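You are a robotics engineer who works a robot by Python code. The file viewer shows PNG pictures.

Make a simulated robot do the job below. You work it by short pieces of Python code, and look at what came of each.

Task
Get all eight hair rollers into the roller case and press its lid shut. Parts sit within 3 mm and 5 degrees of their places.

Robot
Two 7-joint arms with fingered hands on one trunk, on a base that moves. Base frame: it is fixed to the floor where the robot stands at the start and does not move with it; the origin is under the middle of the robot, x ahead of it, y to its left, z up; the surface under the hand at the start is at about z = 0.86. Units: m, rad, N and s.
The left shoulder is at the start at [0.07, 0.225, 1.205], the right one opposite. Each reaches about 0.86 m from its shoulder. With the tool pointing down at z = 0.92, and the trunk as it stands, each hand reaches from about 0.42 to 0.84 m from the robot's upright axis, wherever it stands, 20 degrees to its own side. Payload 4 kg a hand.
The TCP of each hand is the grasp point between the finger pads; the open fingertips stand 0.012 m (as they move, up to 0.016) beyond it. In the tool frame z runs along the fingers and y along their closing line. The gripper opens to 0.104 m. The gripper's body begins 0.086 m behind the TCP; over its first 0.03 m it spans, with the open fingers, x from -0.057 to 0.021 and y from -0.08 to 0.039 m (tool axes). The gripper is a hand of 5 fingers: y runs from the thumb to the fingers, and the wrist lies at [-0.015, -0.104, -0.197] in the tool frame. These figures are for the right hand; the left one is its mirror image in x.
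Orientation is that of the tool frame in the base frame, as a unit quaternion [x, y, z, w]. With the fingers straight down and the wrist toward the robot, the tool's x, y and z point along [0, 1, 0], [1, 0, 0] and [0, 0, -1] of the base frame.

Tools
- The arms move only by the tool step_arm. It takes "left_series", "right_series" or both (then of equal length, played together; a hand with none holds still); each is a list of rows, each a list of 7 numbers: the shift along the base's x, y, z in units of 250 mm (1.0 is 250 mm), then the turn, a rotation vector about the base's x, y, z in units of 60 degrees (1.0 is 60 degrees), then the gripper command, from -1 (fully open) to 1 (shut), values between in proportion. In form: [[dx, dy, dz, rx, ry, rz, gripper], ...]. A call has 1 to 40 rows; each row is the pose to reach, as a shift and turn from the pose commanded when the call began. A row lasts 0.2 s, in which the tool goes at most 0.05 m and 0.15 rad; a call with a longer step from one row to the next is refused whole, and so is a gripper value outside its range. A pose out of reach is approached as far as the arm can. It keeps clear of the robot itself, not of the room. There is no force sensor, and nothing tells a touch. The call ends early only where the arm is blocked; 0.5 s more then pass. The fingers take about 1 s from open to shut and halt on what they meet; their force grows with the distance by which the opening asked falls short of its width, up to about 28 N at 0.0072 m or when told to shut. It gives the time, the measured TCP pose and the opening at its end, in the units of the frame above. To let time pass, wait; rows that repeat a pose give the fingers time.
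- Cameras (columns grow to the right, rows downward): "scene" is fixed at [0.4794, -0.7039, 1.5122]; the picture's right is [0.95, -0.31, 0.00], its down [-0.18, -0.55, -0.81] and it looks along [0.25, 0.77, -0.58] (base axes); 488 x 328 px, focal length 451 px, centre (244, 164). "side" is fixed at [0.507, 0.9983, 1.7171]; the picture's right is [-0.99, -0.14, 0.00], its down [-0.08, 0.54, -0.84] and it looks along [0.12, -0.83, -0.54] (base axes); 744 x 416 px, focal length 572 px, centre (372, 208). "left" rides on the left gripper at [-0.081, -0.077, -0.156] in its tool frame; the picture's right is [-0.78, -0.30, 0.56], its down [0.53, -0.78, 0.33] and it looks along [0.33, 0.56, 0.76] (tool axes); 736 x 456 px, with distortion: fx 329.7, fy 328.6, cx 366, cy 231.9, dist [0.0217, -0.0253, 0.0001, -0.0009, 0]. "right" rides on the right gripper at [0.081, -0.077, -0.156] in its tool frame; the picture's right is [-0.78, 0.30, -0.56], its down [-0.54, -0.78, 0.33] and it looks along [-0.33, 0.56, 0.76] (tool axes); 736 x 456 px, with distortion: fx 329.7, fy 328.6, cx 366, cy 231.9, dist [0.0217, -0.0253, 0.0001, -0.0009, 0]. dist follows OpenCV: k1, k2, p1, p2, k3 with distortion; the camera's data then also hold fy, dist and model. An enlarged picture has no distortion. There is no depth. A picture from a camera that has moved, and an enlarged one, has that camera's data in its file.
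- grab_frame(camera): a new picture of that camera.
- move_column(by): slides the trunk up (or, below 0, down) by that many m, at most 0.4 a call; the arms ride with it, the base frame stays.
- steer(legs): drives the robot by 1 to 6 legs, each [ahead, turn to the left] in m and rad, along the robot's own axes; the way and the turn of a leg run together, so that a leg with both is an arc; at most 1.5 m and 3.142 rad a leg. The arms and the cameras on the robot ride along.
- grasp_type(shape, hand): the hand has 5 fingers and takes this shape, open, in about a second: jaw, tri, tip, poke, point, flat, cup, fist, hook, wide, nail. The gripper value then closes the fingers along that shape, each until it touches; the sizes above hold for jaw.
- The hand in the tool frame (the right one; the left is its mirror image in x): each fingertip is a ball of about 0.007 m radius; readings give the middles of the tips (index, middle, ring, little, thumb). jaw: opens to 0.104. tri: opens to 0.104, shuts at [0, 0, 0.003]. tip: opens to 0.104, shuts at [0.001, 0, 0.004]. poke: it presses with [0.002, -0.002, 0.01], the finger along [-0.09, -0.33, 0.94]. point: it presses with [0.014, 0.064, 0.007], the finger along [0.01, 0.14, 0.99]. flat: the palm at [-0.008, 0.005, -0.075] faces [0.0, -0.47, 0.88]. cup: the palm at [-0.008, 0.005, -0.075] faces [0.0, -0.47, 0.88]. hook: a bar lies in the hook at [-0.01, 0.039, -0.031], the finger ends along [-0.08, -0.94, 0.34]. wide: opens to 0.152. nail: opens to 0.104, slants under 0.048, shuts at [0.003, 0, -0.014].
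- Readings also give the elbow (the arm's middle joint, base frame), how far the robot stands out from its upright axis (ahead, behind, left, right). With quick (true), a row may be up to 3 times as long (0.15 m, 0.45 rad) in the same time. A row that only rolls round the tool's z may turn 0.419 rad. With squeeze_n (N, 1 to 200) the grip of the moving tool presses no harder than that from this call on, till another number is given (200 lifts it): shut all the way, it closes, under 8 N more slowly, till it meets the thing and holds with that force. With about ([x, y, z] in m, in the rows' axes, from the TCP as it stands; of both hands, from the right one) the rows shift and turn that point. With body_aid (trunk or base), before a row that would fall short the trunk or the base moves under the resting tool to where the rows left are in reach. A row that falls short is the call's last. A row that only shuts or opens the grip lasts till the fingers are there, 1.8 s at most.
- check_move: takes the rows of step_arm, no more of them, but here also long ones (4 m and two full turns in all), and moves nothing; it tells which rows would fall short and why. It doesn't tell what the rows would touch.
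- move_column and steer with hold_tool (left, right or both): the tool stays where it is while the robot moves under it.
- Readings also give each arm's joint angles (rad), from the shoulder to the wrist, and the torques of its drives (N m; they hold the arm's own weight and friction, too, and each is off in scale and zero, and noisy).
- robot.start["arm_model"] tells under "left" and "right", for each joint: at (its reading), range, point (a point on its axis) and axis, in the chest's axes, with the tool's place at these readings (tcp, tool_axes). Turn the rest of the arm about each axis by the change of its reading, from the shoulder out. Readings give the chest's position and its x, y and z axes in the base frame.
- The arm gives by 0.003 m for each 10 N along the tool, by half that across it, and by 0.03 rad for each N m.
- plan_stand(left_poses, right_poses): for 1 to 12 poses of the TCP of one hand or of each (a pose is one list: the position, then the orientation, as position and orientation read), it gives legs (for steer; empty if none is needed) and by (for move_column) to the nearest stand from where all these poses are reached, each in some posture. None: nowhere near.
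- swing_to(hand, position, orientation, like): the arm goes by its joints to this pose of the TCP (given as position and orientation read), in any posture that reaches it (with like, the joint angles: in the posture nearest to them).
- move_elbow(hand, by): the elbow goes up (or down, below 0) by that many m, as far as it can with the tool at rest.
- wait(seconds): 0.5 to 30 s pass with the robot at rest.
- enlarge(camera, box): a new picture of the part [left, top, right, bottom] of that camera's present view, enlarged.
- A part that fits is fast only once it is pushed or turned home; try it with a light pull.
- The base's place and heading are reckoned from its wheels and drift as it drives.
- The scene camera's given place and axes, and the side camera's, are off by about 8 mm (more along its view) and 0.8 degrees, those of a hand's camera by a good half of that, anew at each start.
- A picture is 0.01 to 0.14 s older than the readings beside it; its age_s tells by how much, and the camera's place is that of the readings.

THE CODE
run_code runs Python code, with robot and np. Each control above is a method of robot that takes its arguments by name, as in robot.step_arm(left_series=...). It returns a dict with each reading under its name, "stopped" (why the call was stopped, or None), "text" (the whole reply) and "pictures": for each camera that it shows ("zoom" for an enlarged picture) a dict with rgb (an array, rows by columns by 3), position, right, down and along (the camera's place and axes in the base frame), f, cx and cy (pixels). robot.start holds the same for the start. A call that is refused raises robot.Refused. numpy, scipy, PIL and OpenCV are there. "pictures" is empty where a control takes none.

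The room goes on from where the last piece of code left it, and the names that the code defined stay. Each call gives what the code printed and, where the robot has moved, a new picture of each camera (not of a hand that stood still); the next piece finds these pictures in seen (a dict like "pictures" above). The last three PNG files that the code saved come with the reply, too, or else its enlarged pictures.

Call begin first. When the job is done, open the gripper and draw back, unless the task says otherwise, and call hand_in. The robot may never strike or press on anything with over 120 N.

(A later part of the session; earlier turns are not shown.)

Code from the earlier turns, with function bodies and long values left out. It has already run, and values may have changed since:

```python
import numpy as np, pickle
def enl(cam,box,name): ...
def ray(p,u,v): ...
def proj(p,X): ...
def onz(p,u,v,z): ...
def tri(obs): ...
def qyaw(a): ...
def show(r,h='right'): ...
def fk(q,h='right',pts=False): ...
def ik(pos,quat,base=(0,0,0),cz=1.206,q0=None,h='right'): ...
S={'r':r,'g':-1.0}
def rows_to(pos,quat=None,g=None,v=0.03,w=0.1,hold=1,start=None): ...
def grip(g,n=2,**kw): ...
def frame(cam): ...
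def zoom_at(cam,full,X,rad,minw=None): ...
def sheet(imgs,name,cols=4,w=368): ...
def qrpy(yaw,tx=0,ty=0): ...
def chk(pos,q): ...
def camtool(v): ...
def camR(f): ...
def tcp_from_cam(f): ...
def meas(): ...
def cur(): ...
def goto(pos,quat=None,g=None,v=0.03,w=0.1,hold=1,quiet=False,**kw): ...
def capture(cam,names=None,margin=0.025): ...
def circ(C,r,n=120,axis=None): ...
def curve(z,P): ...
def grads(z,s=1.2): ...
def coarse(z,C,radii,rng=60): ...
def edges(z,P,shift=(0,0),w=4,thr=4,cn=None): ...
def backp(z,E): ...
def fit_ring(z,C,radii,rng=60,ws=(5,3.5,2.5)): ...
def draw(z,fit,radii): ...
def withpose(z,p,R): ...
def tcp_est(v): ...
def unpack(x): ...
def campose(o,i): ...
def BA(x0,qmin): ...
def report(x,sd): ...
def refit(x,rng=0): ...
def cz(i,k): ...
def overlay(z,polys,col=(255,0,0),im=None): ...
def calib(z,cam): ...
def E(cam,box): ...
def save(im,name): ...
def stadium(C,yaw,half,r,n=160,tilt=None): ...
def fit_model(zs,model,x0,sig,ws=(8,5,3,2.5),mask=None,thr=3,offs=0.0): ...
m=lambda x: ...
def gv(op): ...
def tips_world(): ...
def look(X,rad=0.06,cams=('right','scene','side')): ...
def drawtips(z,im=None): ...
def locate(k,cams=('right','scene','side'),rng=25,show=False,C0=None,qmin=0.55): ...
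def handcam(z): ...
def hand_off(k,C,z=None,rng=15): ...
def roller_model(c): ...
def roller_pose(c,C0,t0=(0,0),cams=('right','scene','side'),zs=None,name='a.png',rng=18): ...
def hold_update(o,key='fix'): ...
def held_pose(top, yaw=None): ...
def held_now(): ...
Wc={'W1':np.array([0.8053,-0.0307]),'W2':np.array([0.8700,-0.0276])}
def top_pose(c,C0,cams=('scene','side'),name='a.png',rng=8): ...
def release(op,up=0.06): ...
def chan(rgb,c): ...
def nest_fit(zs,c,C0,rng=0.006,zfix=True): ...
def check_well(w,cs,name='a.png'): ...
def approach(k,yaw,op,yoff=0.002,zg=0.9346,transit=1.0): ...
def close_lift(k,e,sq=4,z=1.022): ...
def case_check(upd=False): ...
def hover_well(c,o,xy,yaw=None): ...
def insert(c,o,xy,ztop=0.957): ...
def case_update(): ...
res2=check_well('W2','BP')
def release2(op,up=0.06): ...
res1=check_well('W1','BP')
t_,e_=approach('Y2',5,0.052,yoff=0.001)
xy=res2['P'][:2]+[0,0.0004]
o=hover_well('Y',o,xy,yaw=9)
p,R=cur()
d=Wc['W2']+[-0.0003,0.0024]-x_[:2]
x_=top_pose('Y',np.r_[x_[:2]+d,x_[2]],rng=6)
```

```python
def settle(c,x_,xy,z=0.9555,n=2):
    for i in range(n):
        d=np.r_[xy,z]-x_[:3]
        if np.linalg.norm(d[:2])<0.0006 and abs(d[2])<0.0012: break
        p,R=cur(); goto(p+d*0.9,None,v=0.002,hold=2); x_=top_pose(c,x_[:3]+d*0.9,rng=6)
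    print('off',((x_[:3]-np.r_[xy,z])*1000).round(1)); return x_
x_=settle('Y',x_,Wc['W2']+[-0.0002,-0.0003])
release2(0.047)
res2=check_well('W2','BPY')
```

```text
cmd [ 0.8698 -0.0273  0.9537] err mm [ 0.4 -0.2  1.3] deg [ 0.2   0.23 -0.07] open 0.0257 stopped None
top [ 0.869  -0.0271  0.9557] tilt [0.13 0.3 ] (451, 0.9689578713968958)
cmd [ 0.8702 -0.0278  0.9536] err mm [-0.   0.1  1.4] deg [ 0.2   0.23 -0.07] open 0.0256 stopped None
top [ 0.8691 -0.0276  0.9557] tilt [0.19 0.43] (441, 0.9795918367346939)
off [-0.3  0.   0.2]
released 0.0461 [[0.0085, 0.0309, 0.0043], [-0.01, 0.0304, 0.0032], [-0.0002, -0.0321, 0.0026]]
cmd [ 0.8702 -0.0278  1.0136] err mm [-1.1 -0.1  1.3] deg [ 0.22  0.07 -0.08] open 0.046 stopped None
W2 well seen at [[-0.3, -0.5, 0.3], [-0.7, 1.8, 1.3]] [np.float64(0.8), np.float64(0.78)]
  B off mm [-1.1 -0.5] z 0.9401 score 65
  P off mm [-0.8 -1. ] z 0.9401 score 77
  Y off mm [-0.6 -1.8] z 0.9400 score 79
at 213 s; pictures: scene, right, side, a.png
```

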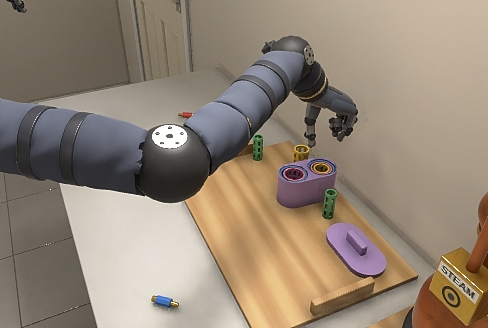

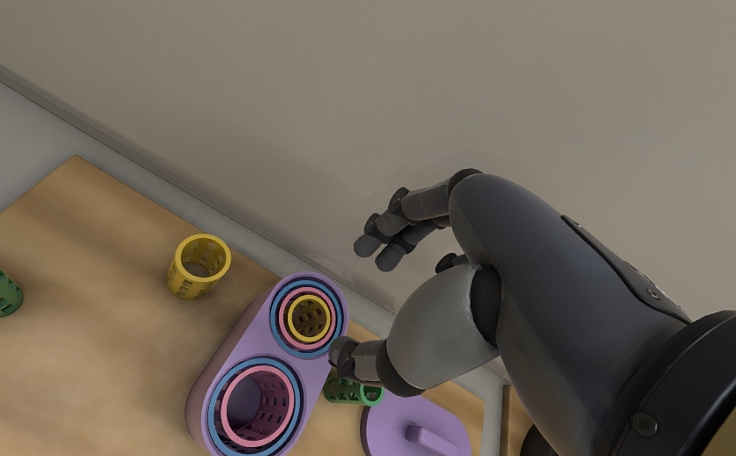

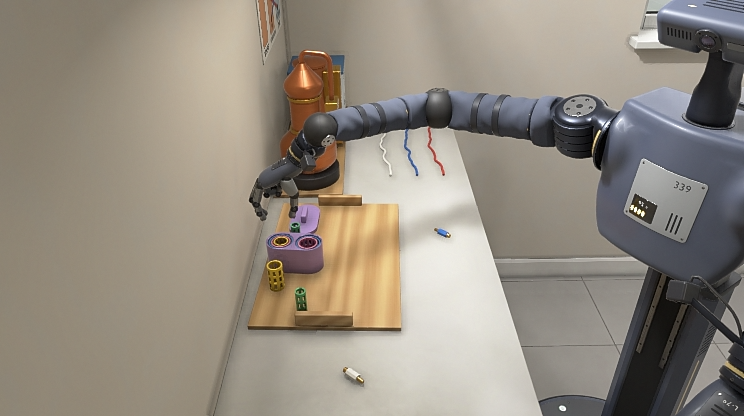

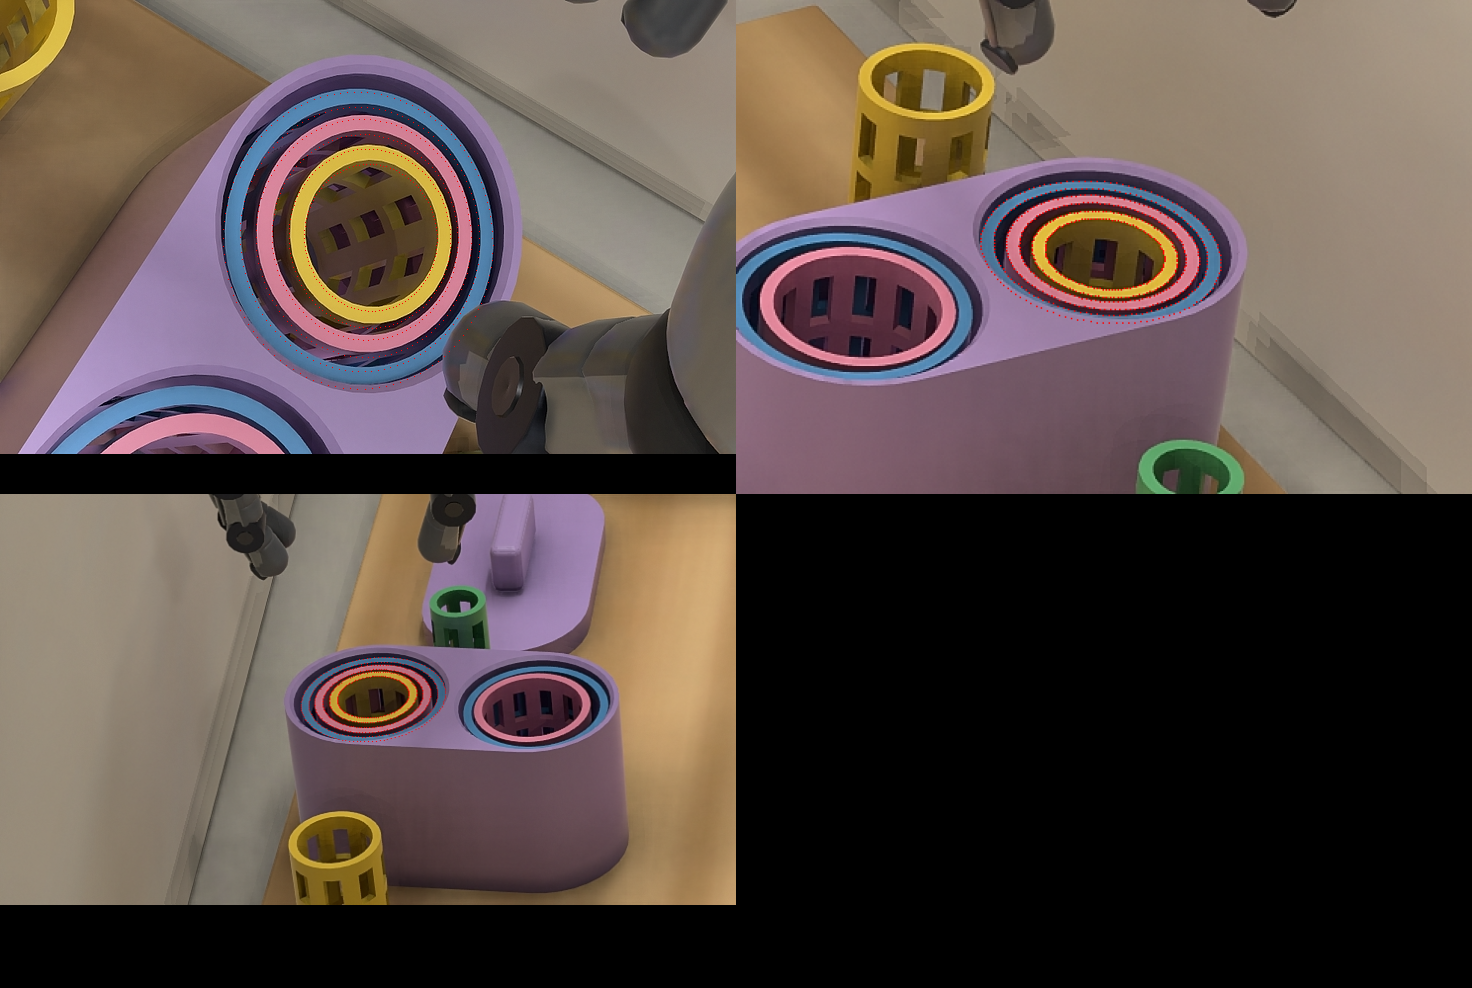

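```python
t_,e_=approach('Y1',9,0.050,yoff=0.0007)
assert np.linalg.norm(e_)<0.0025
o=close_lift('Y1',e_,sq=3)
```

```text
cmd [0.8609 0.0545 1.    ] err mm [-0.4  0.4  1.8] deg [-0.15 -0.17 -0.24] open 0.0495 stopped None
cmd [0.8609 0.0545 0.958 ] err mm [-1.3  0.6 -0.3] deg [-0.15 -0.17 -0.24] open 0.0495 stopped None
Y1 [0.8605 0.0546 0.9361] | right d=(0.7,0.6) q0.98 scene d=(0.0,0.1) q1.00 side d=(0.0,-0.0) q0.97
true hand - cmd (mm) [-1.62  0.23  0.07] q 0.98
cmd [0.862  0.0544 0.9339] err mm [-1.  -0.1 -0.8] deg [ 0.01 -0.16 -0.24] open 0.0495 stopped None
true hand - cmd (mm) [-1.31 -0.19  0.58] q 0.98
hand - wanted (mm) [-0.2 -0.4 -0.1]
grip 1 open 0.0262 tips [[0.0087, 0.0198, 0.0041], [-0.0095, 0.0205, 0.0044], [0.0002, -0.0236, 0.0027]] None
cmd [0.862  0.0544 1.022 ] err mm [-1.3 -1.3  0.5] deg [-0.15 -0.17 -0.24] open 0.0265 stopped None
[[0.0087, 0.0198, 0.0041], [-0.0095, 0.0205, 0.0044], [-0.0013, -0.023, 0.0033]]
hand cam: top [0.8619 0.0547 1.0237] tilt deg [-0.57  0.82] (280, 0.9714285714285714) in tool mm [ 0.3 -0.1 -1.7]
fixed   : top [0.8611 0.0539 1.0231] tilt deg [-0.64  0.75] (545, 0.9761467889908257) bottom [0.8603 0.0532 0.9615]
at 224 s; pictures: scene, right, side, a.png
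```

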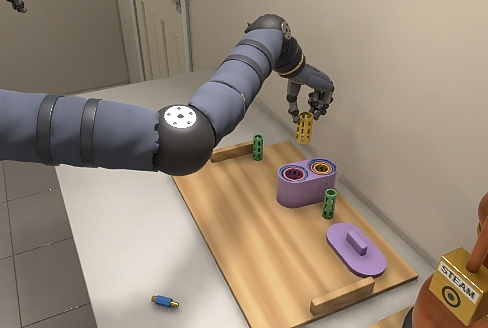

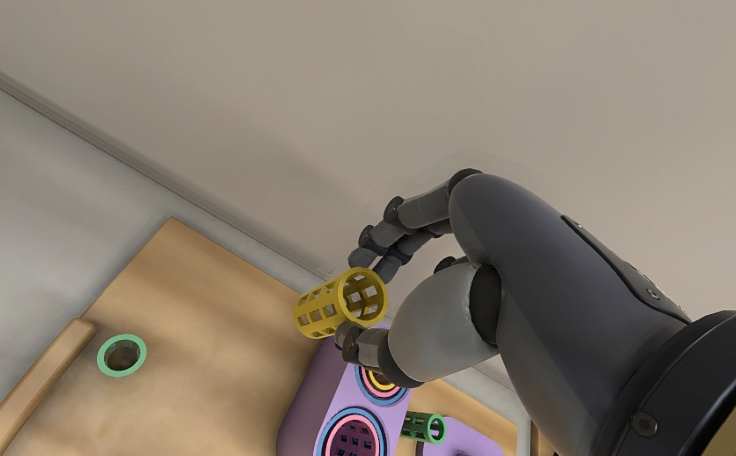

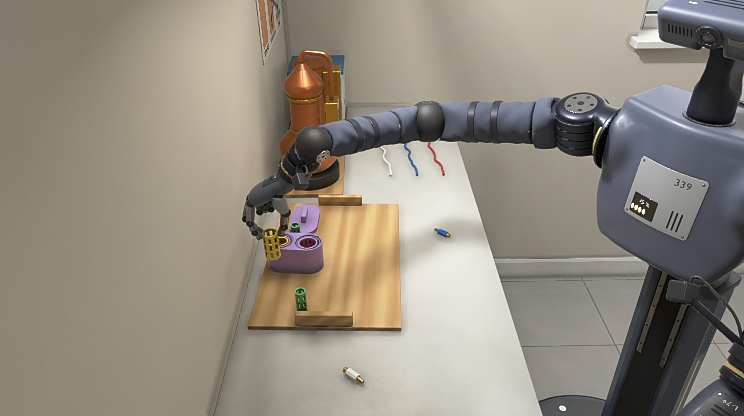

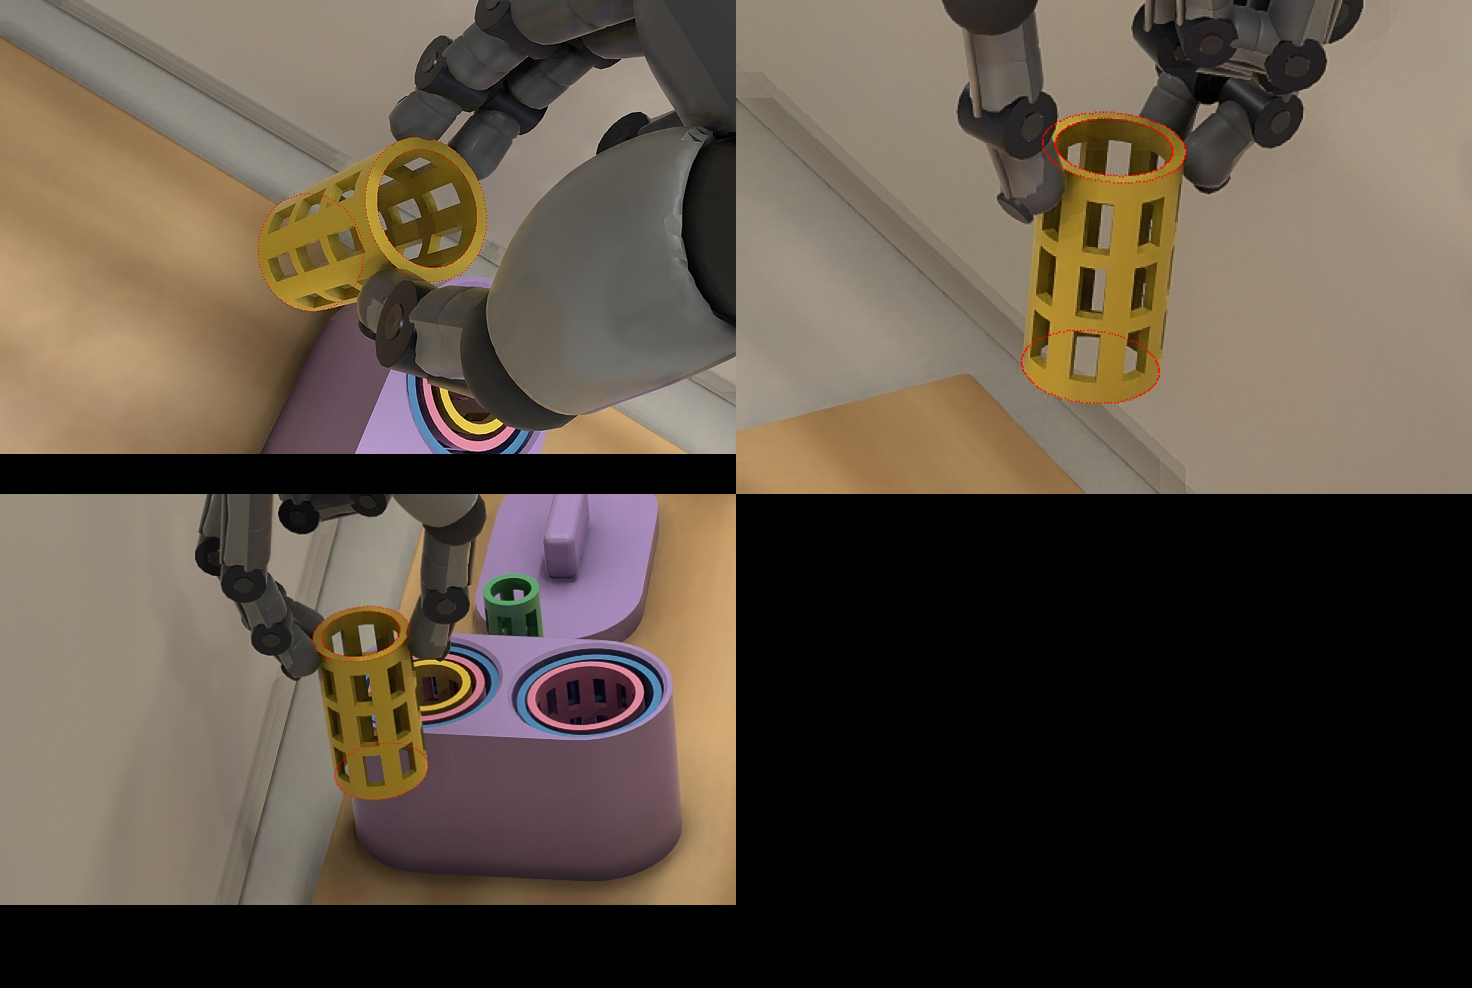

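```python
xy=res1['P'][:2]*0.7+Wc['W1']*0.3
o=hover_well('Y',o,xy,yaw=9)
assert np.linalg.norm(o['bot'][:2]-xy)<0.003
x_=insert('Y',o,xy,0.956)
tg_=Wc['W1']+[0.0003,0.0007]
x_=settle('Y',x_,tg_)
assert np.linalg.norm(x_[:2]-tg_)<0.0012 and np.degrees(np.linalg.norm(x_[3:]))<1.5
release2(0.050)
res1=check_well('W1','BPY')
```

```text
cmd [ 0.8058 -0.0309  1.0223] err mm [-0.8 -1.1  2.3] deg [-0.12  0.29 -0.08] open 0.0261 stopped None
cmd [ 0.8058 -0.0309  1.0093] err mm [-0.1  0.6  0.7] deg [-0.17 -0.12 -0.08] open 0.0261 stopped None
hand cam: top [ 0.8056 -0.0306  1.011 ] tilt deg [-0.02  0.01] (284, 0.9612676056338029) in tool mm [ 0.3 -0.1 -1.7]
fixed   : top [ 0.8053 -0.0306  1.0117] tilt deg [-0.3  -0.01] (557, 0.9820466786355476) bottom [ 0.8053 -0.0309  0.9501]
case moved mm [0. 0. 0.] deg -0.03 (294, 0.9897959183673469)
cmd [ 0.8061 -0.0309  1.0055] err mm [-0.6 -3.3  0.7] deg [-0.06 -0.18 -0.15] open 0.0261 stopped None
cmd [ 0.8061 -0.0309  0.9895] err mm [ 0.3 -1.1  0.9] deg [-0.06 -0.18 -0.15] open 0.0261 stopped None
top [ 0.806  -0.031   0.9918] tilt [ 0.14 -0.18] (441, 0.9750566893424036)
 corr [-0.3  0.4  0.2]
cmd [ 0.8059 -0.0307  0.9577] err mm [-0.9 -0.   1.3] deg [-0.06 -0.18 -0.15] open 0.0261 stopped None
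top [ 0.8054 -0.0304  0.96  ] tilt [ 0.13 -0.17] (442, 0.9909502262443439)
 corr [ 0.2 -0.3 -0. ]
cmd [ 0.806  -0.0309  0.9537] err mm [0.3 0.2 0.8] deg [-0.06 -0.18 -0.15] open 0.0261 stopped None
top [ 0.8057 -0.0301  0.9559] tilt [-0.05 -0.19] (450, 0.9933333333333333)
 final off [ 0.1  0.5 -0.1]
off [ 0.5 -0.1  0.4]
released 0.0499 [[0.0098, 0.0327, 0.0043], [-0.0088, 0.0319, 0.0045], [-0.0001, -0.0326, 0.004]]
cmd [ 0.806  -0.0309  1.0137] err mm [ 0.6 -1.2  0.9] deg [-0.06 -0.18 -0.15] open 0.0499 stopped None
W1 well seen at [[-0.1, -0.1, 0.2], [-0.3, 0.9, 0.6]] [np.float64(0.96), np.float64(0.81)]
  B off mm [-0.5  0.6] z 0.9402 score 71
  P off mm [0.8 0.4] z 0.9402 score 65
  Y off mm [-0.4  2.7] z 0.9401 score 80
at 236 s; pictures: scene, right, side, a.png
```

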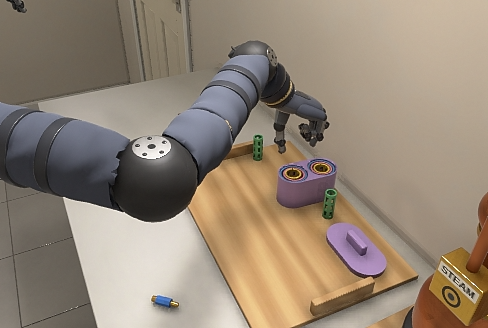

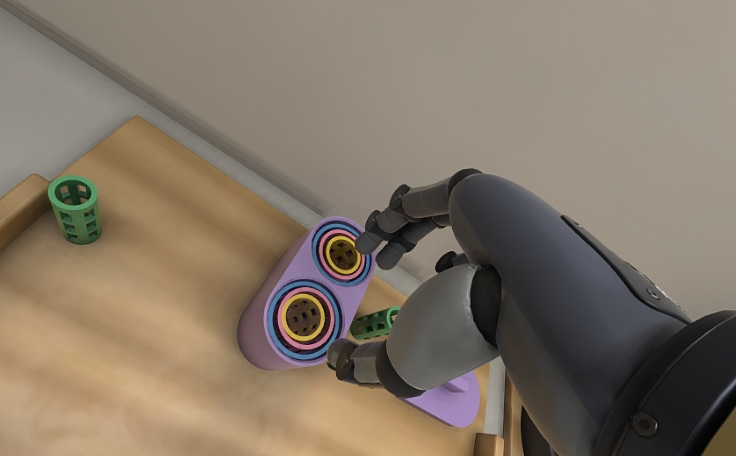

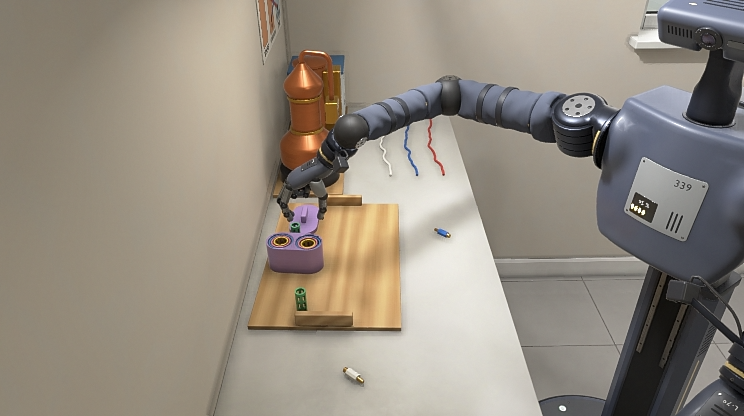

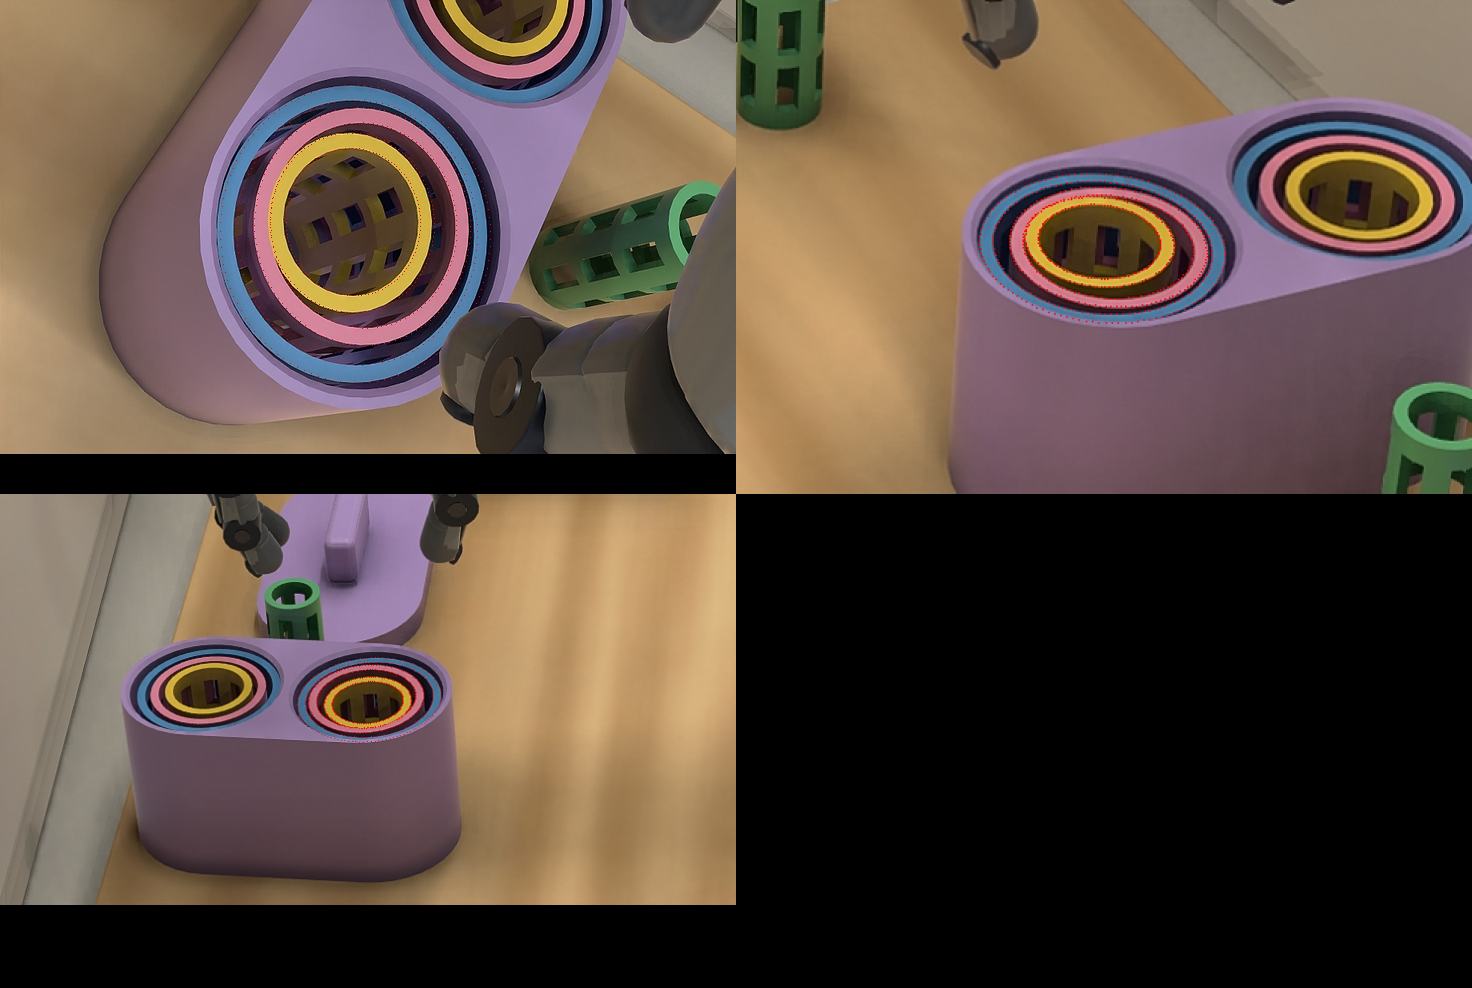

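```python
t_,e_=approach('G1',12,0.040,yoff=0.001)
assert np.linalg.norm(e_)<0.0025
o=close_lift('G1',e_,sq=2.5)
```

```text
cmd [0.7839 0.1306 1.    ] err mm [ 1.6 -0.7 -0.6] deg [ 0.09 -0.07 -0.39] open 0.0405 stopped None
cmd [0.7839 0.1306 0.958 ] err mm [0.7 0.3 0.1] deg [ 0.09 -0.07 -0.39] open 0.0405 stopped None
G1 [0.783  0.131  0.9361] | right d=(0.0,1.6) q0.95 scene d=(0.1,0.2) q0.90 side d=(-0.0,0.1) q0.93
true hand - cmd (mm) [ 0.13 -1.22  0.55] q 0.96
cmd [0.7838 0.1314 0.9339] err mm [-0.5 -0.3 -0.7] deg [ 0.09 -0.07 -0.39] open 0.0405 stopped None
true hand - cmd (mm) [-0.26 -0.43  0.73] q 0.89
hand - wanted (mm) [-0.3  0.4  0. ]
grip 1 open 0.0134 tips [[0.0085, 0.0123, 0.0041], [-0.0084, 0.0108, 0.0041], [0.0004, -0.0216, 0.0031]] None
cmd [0.7838 0.1314 1.022 ] err mm [-0.6  0.4  1.3] deg [ 0.09 -0.07 -0.39] open 0.014 stopped None
[[0.0085, 0.0123, 0.0041], [-0.0088, 0.0103, 0.005], [0.0003, -0.02, 0.0027]]
hand cam: top [0.7808 0.1312 1.0229] tilt deg [2.51 0.23] (280, 0.9178571428571428) in tool mm [ 0.4 -3.  -0.9]
fixed   : top [0.7803 0.1309 1.0245] tilt deg [2.54 0.  ] (543, 0.9871086556169429) bottom [0.7803 0.1337 0.9629]
at 248 s; pictures: scene, right, side, a.png
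```

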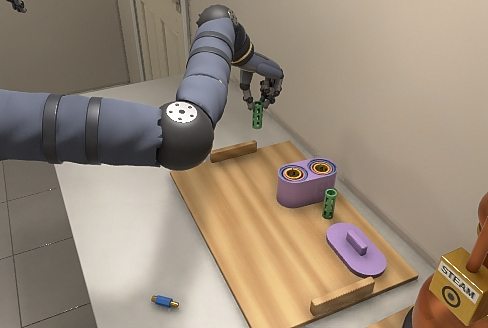

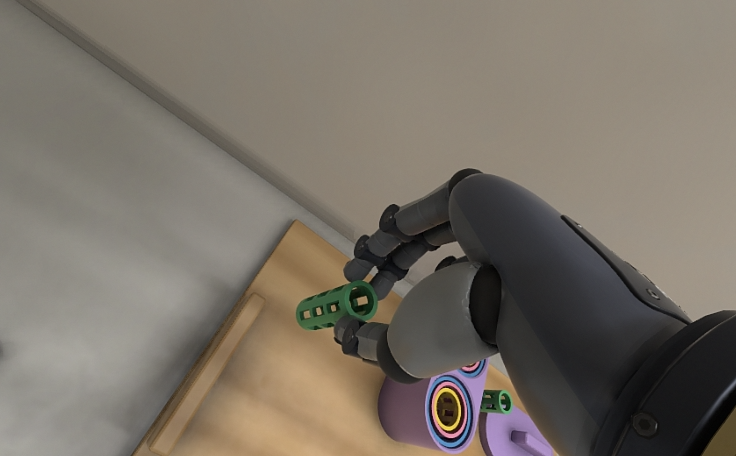

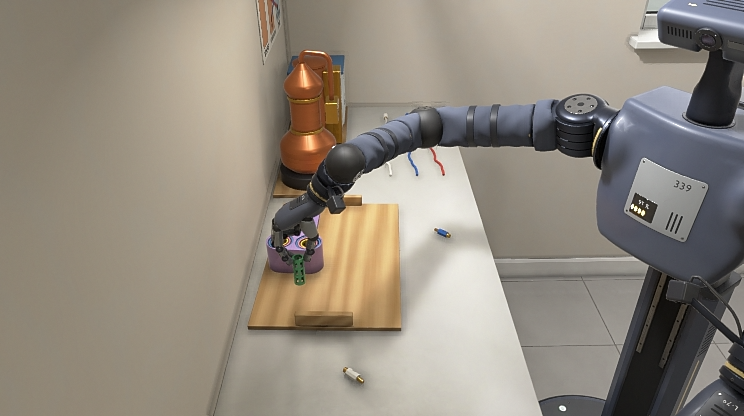

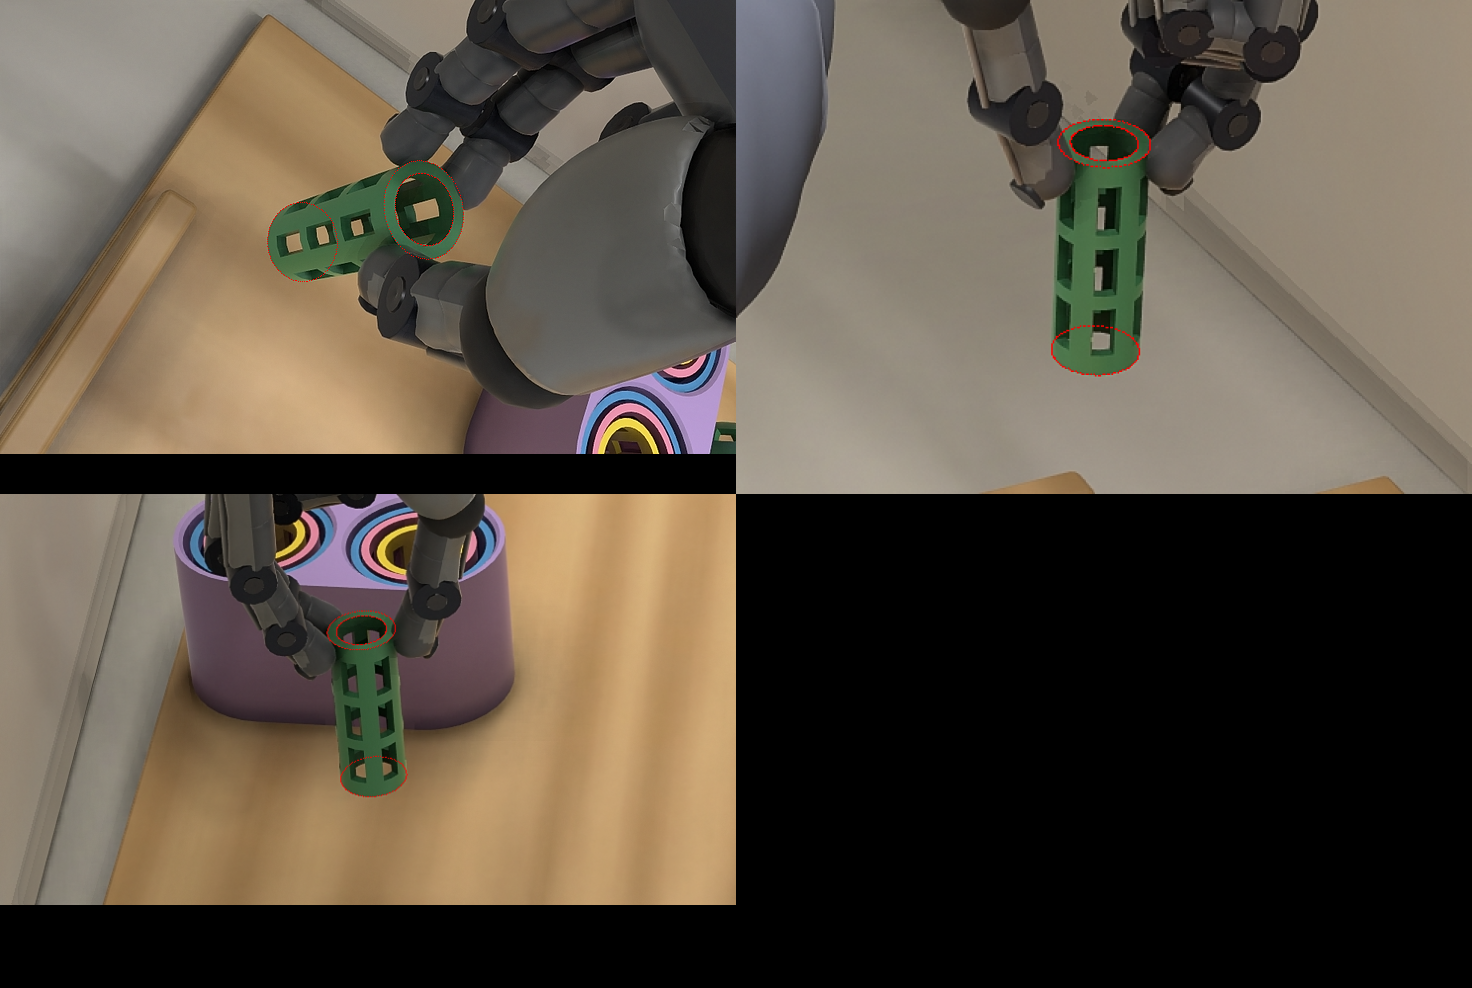

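```python
xy=res1['Y'][:2]+[0,-0.0003]
o=hover_well('G',o,xy,yaw=9)
assert np.linalg.norm(o['bot'][:2]-xy)<0.003
x_=insert('G',o,xy,0.956)
u=Wc['W1']-res1['Y'][:2]; u/=np.linalg.norm(u)
p,R=cur(); d=Wc['W1']+u*0.0029-x_[:2]; print(d)
goto(p+np.r_[d,0],None,v=0.001,hold=2)
x_=top_pose('G',np.r_[x_[:2]+d,x_[2]],rng=6)
_=check_well('W1','BPY')
```

```text
cmd [ 0.8076 -0.0283  1.0231] err mm [-0.9 -1.   0.6] deg [ 0.02 -0.18 -0.07] open 0.0131 stopped None
cmd [ 0.8076 -0.0283  1.0101] err mm [-0.3  0.4 -0.2] deg [ 0.11 -0.26 -0.07] open 0.0131 stopped None
hand cam: top [ 0.8045 -0.0285  1.0111] tilt deg [ 0.14 -0.17] (284, 0.9119718309859155) in tool mm [ 0.2 -3.1 -1. ]
fixed   : top [ 0.8044 -0.0287  1.0109] tilt deg [ 0.08 -0.43] (545, 0.9761467889908257) bottom [ 0.8049 -0.0286  0.9493]
case moved mm [ 0. -0.  0.] deg -0.00 (302, 0.9966887417218543)
cmd [ 0.8078 -0.0279  1.0072] err mm [ 0.5 -0.1 -0.6] deg [-0.27  0.01 -0.09] open 0.0131 stopped None
cmd [ 0.8078 -0.0279  0.9912] err mm [-0.2  0.1  0.1] deg [-0.27  0.01 -0.09] open 0.0131 stopped None
top [ 0.8044 -0.028   0.9928] tilt [-0.2   0.33] (431, 0.9698375870069605)
 corr [ 0.1 -0.3 -0.8]
cmd [ 0.8079 -0.0282  0.9585] err mm [-0.5  0.5 -0. ] deg [-0.27  0.01 -0.09] open 0.0131 stopped None
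top [ 0.8038 -0.0278  0.9595] tilt [-0.16  0.52] (430, 0.9674418604651163)
 corr [ 0.8 -0.5  0.5]
cmd [ 0.8086 -0.0286  0.9549] err mm [-1.5 -0.5 -0.4] deg [-0.27  0.01 -0.09] open 0.0131 stopped None
top [ 0.8045 -0.0288  0.9561] tilt [-0.06  0.49] (445, 0.9707865168539326)
 final off [-0.1 -0.5  0.1]
[ 0.0008 -0.0048]
cmd [ 0.8094 -0.0334  0.9549] err mm [-0.6  1.3  0.3] deg [-0.27  0.01 -0.09] open 0.0131 stopped None
top [ 0.8057 -0.033   0.9566] tilt [0.02 0.34] (442, 0.9705882352941176)
W1 well seen at [[-0.9, -2.0, 1.9], [-1.5, 5.5, 4.1]] [np.float64(0.61), np.float64(0.35)]
  B off mm [-0.6  0.6] z 0.9403 score 34
  P off mm [0.9 0.2] z 0.9401 score 28
  Y off mm [0.  0.3] z 0.9401 score 31
at 260 s; pictures: scene, right, side, a.png
```

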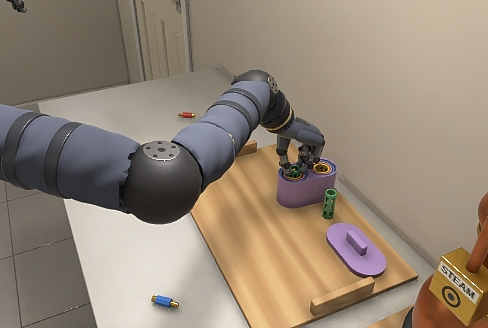

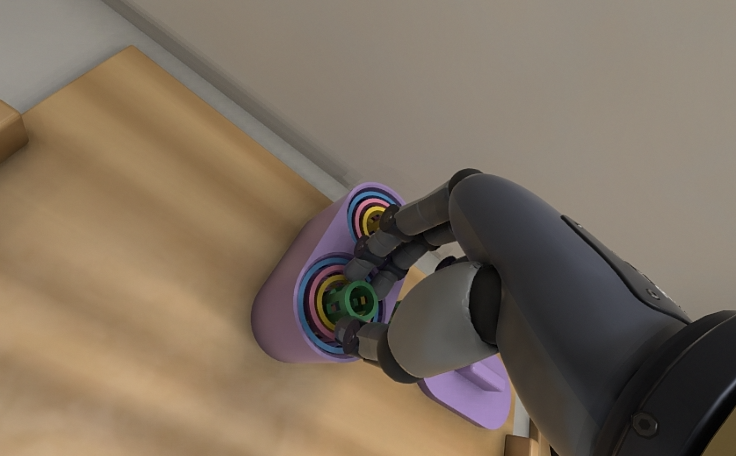

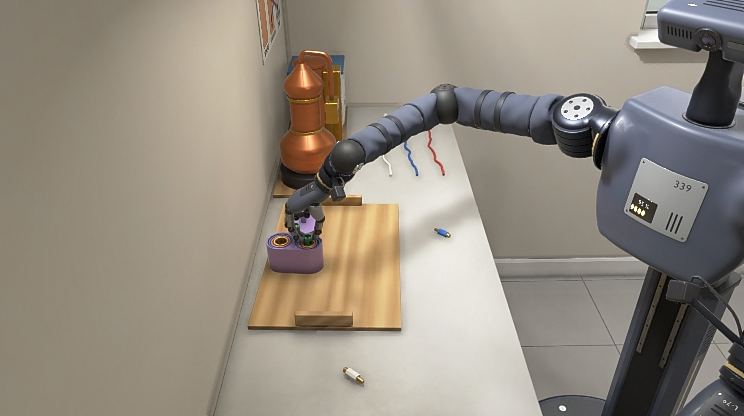

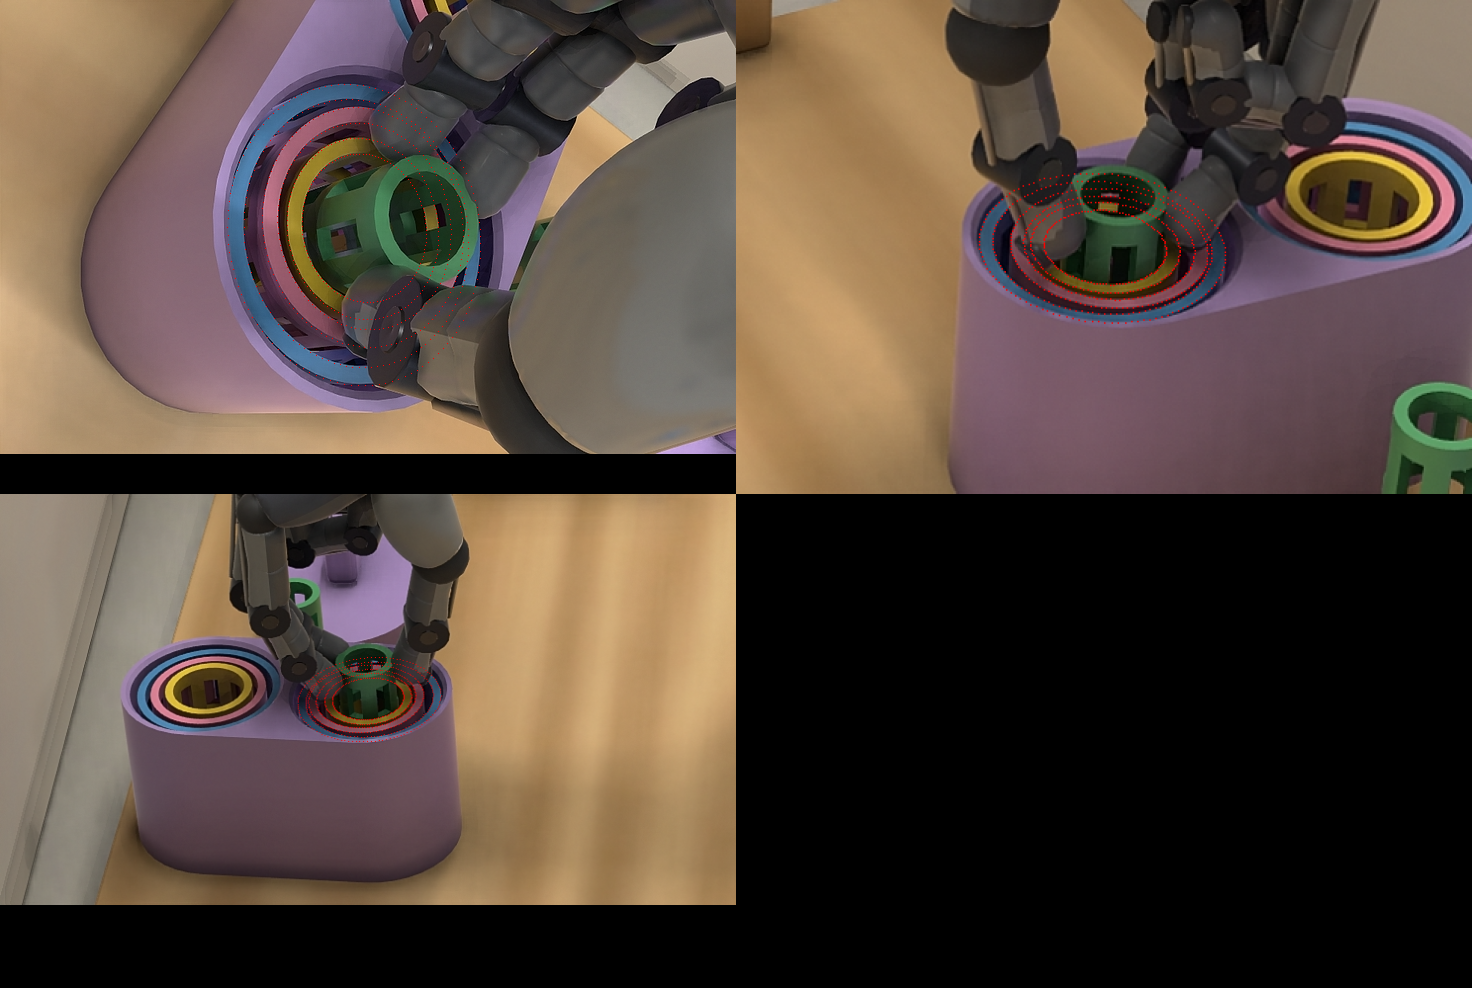

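```python
tg_=Wc['W1']+[0.0001,0.0]
x_=settle('G',x_,tg_,z=0.955,n=1)
grip(1,n=3,squeeze_n=1.2)
x_=top_pose('G',x_[:3],rng=6)
x_=settle('G',x_,tg_,z=0.955,n=2)
assert np.linalg.norm(x_[:2]-tg_)<0.0012 and np.degrees(np.linalg.norm(x_[3:]))<2
release2(0.036)
res1=check_well('W1','BPYG')
```

```text
cmd [ 0.8088 -0.0313  0.9535] err mm [-1.  -0.  -0.5] deg [-0.27  0.01 -0.09] open 0.0131 stopped None
top [ 0.8048 -0.0313  0.9558] tilt [-0.23  0.23] (442, 0.9457013574660633)
off [-0.2 -0.6  0.8]
grip 1 open 0.0137 tips [[0.0085, 0.0123, 0.0041], [-0.0084, 0.0105, 0.0052], [-0.0002, -0.0204, 0.0032]] None
top [ 0.8049 -0.0316  0.9554] tilt [1.05 1.37] (428, 0.9672897196261683)
cmd [ 0.809  -0.0305  0.9531] err mm [-1.1  0.7  1.4] deg [-0.27  0.01 -0.09] open 0.0137 stopped None
top [ 0.8054 -0.0304  0.9551] tilt [1.01 1.32] (444, 0.9819819819819819)
off [0.3 0.3 0.1]
released 0.038 [[0.01, 0.0249, 0.0031], [-0.0089, 0.0251, 0.0048], [0.0001, -0.0264, 0.0018]]
cmd [ 0.809  -0.0305  1.0131] err mm [-1.5  0.1  0.4] deg [-0.1  -0.14 -0.16] open 0.0379 stopped None
W1 well seen at [[-0.0, 0.0, 0.1], [-0.4, 1.2, 0.7]] [np.float64(0.96), np.float64(0.81)]
  B off mm [-0.5  0.6] z 0.9402 score 71
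  P off mm [0.9 0.1] z 0.9401 score 78
  Y off mm [-0.1 -0.3] z 0.9402 score 80
  G off mm [-0.7 -1.9] z 0.9401 score 70
at 265 s; pictures: scene, right, side, a.png
```

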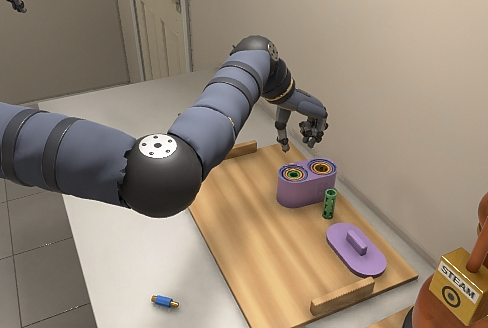

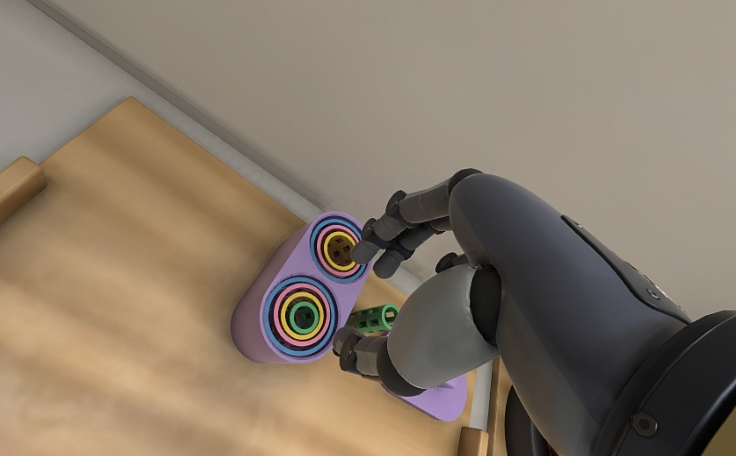

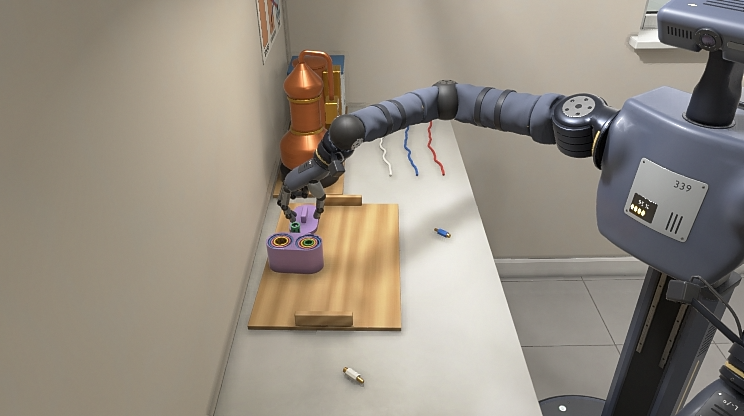

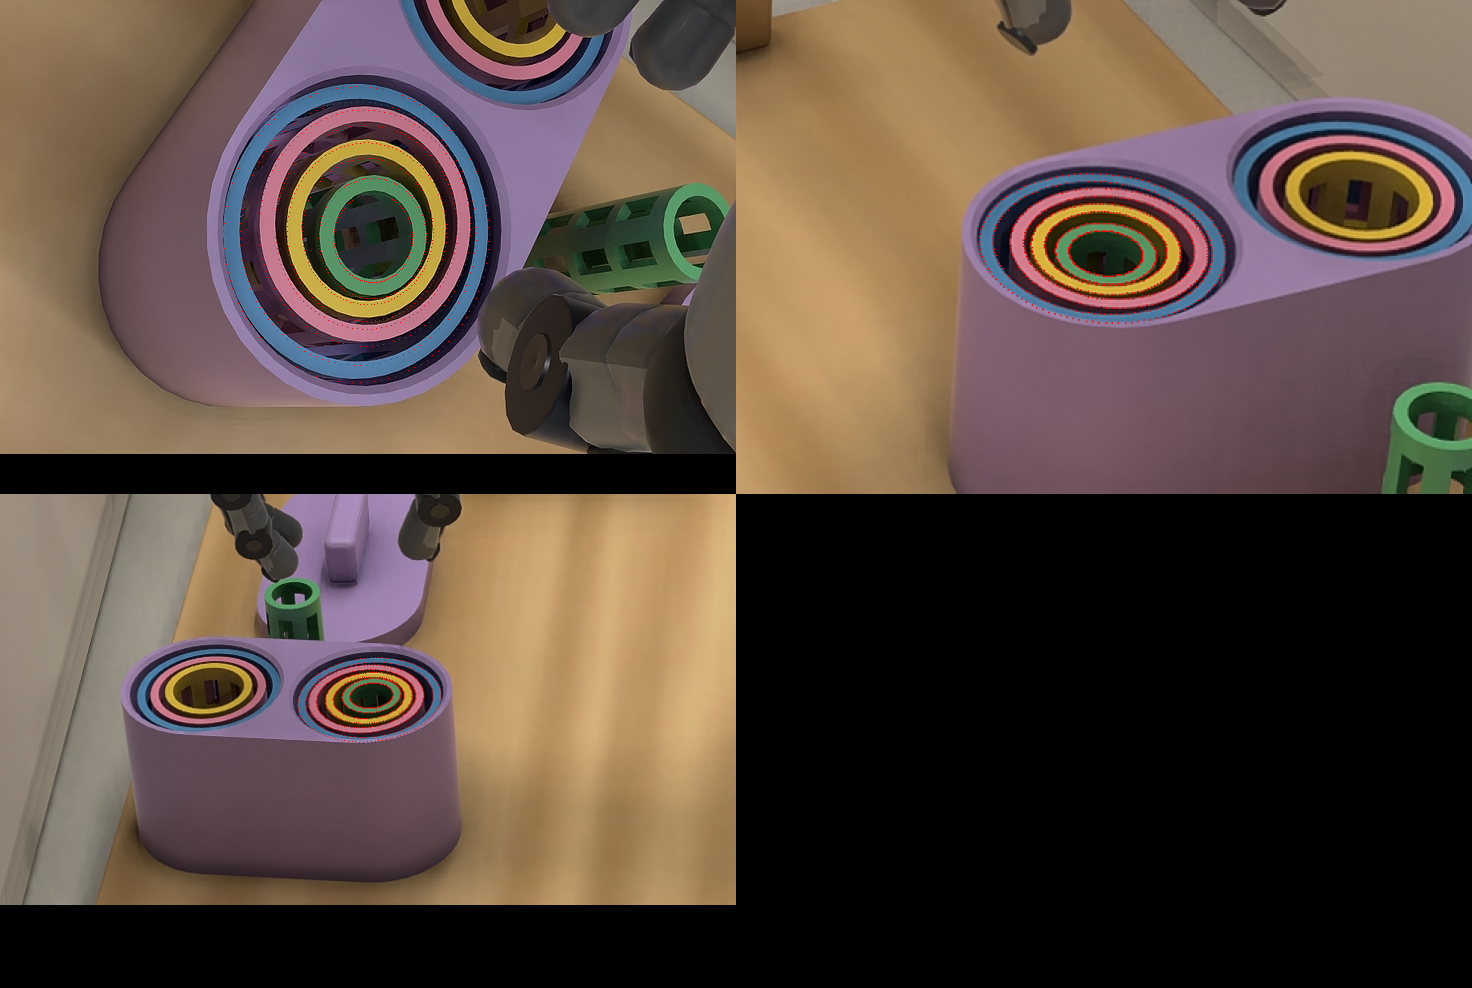

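```python
t_,e_=approach('G2',4,0.040,yoff=0.001)
assert np.linalg.norm(e_)<0.0025
o=close_lift('G2',e_,sq=2.5)
```

```text
cmd [ 0.8562 -0.1033  1.    ] err mm [-0.7 -1.   0.8] deg [-0.08 -0.08 -0.19] open 0.0401 stopped None
cmd [ 0.8562 -0.1033  0.958 ] err mm [-1.1 -1.   0.9] deg [ 0.    0.   -0.11] open 0.0401 stopped None
G2 [ 0.8553 -0.1034  0.9361] | right d=(0.5,0.2) q0.97 scene d=(-0.0,-0.0) q0.98 side d=(-0.0,0.0) q0.93
true hand - cmd (mm) [-0.97 -0.54  0.4 ] q 0.97
cmd [ 0.8568 -0.103   0.9339] err mm [-1.  -1.4  1.1] deg [ 0.    0.   -0.11] open 0.0401 stopped None
true hand - cmd (mm) [-0.65 -0.14  1.4 ] q 0.92
hand - wanted (mm) [0.  0.2 0.7]
cmd [ 0.8568 -0.1032  0.9333] err mm [-0.1  0.3  0.4] deg [-0.08 -0.08 -0.19] open 0.0401 stopped None
grip 1 open 0.0134 tips [[0.0081, 0.0141, 0.0056], [-0.0097, 0.0144, 0.0036], [-0.0002, -0.0163, 0.0031]] None
cmd [ 0.8568 -0.1032  1.022 ] err mm [-1.4 -1.   0.7] deg [ 0.01 -0.16 -0.11] open 0.0128 stopped None
[[0.0081, 0.0141, 0.0056], [-0.0097, 0.0144, 0.0036], [0.0007, -0.0167, 0.0036]]
hand cam: top [ 0.8568 -0.1027  1.0239] tilt deg [-1.65  1.53] (274, 0.9562043795620438) in tool mm [ 0.5  0.  -1.9]
fixed   : top [ 0.8562 -0.1023  1.0244] tilt deg [-1.76  1.35] (550, 0.9781818181818182) bottom [ 0.8548 -0.1042  0.9629]
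at 277 s; pictures: scene, right, side, a.png
```

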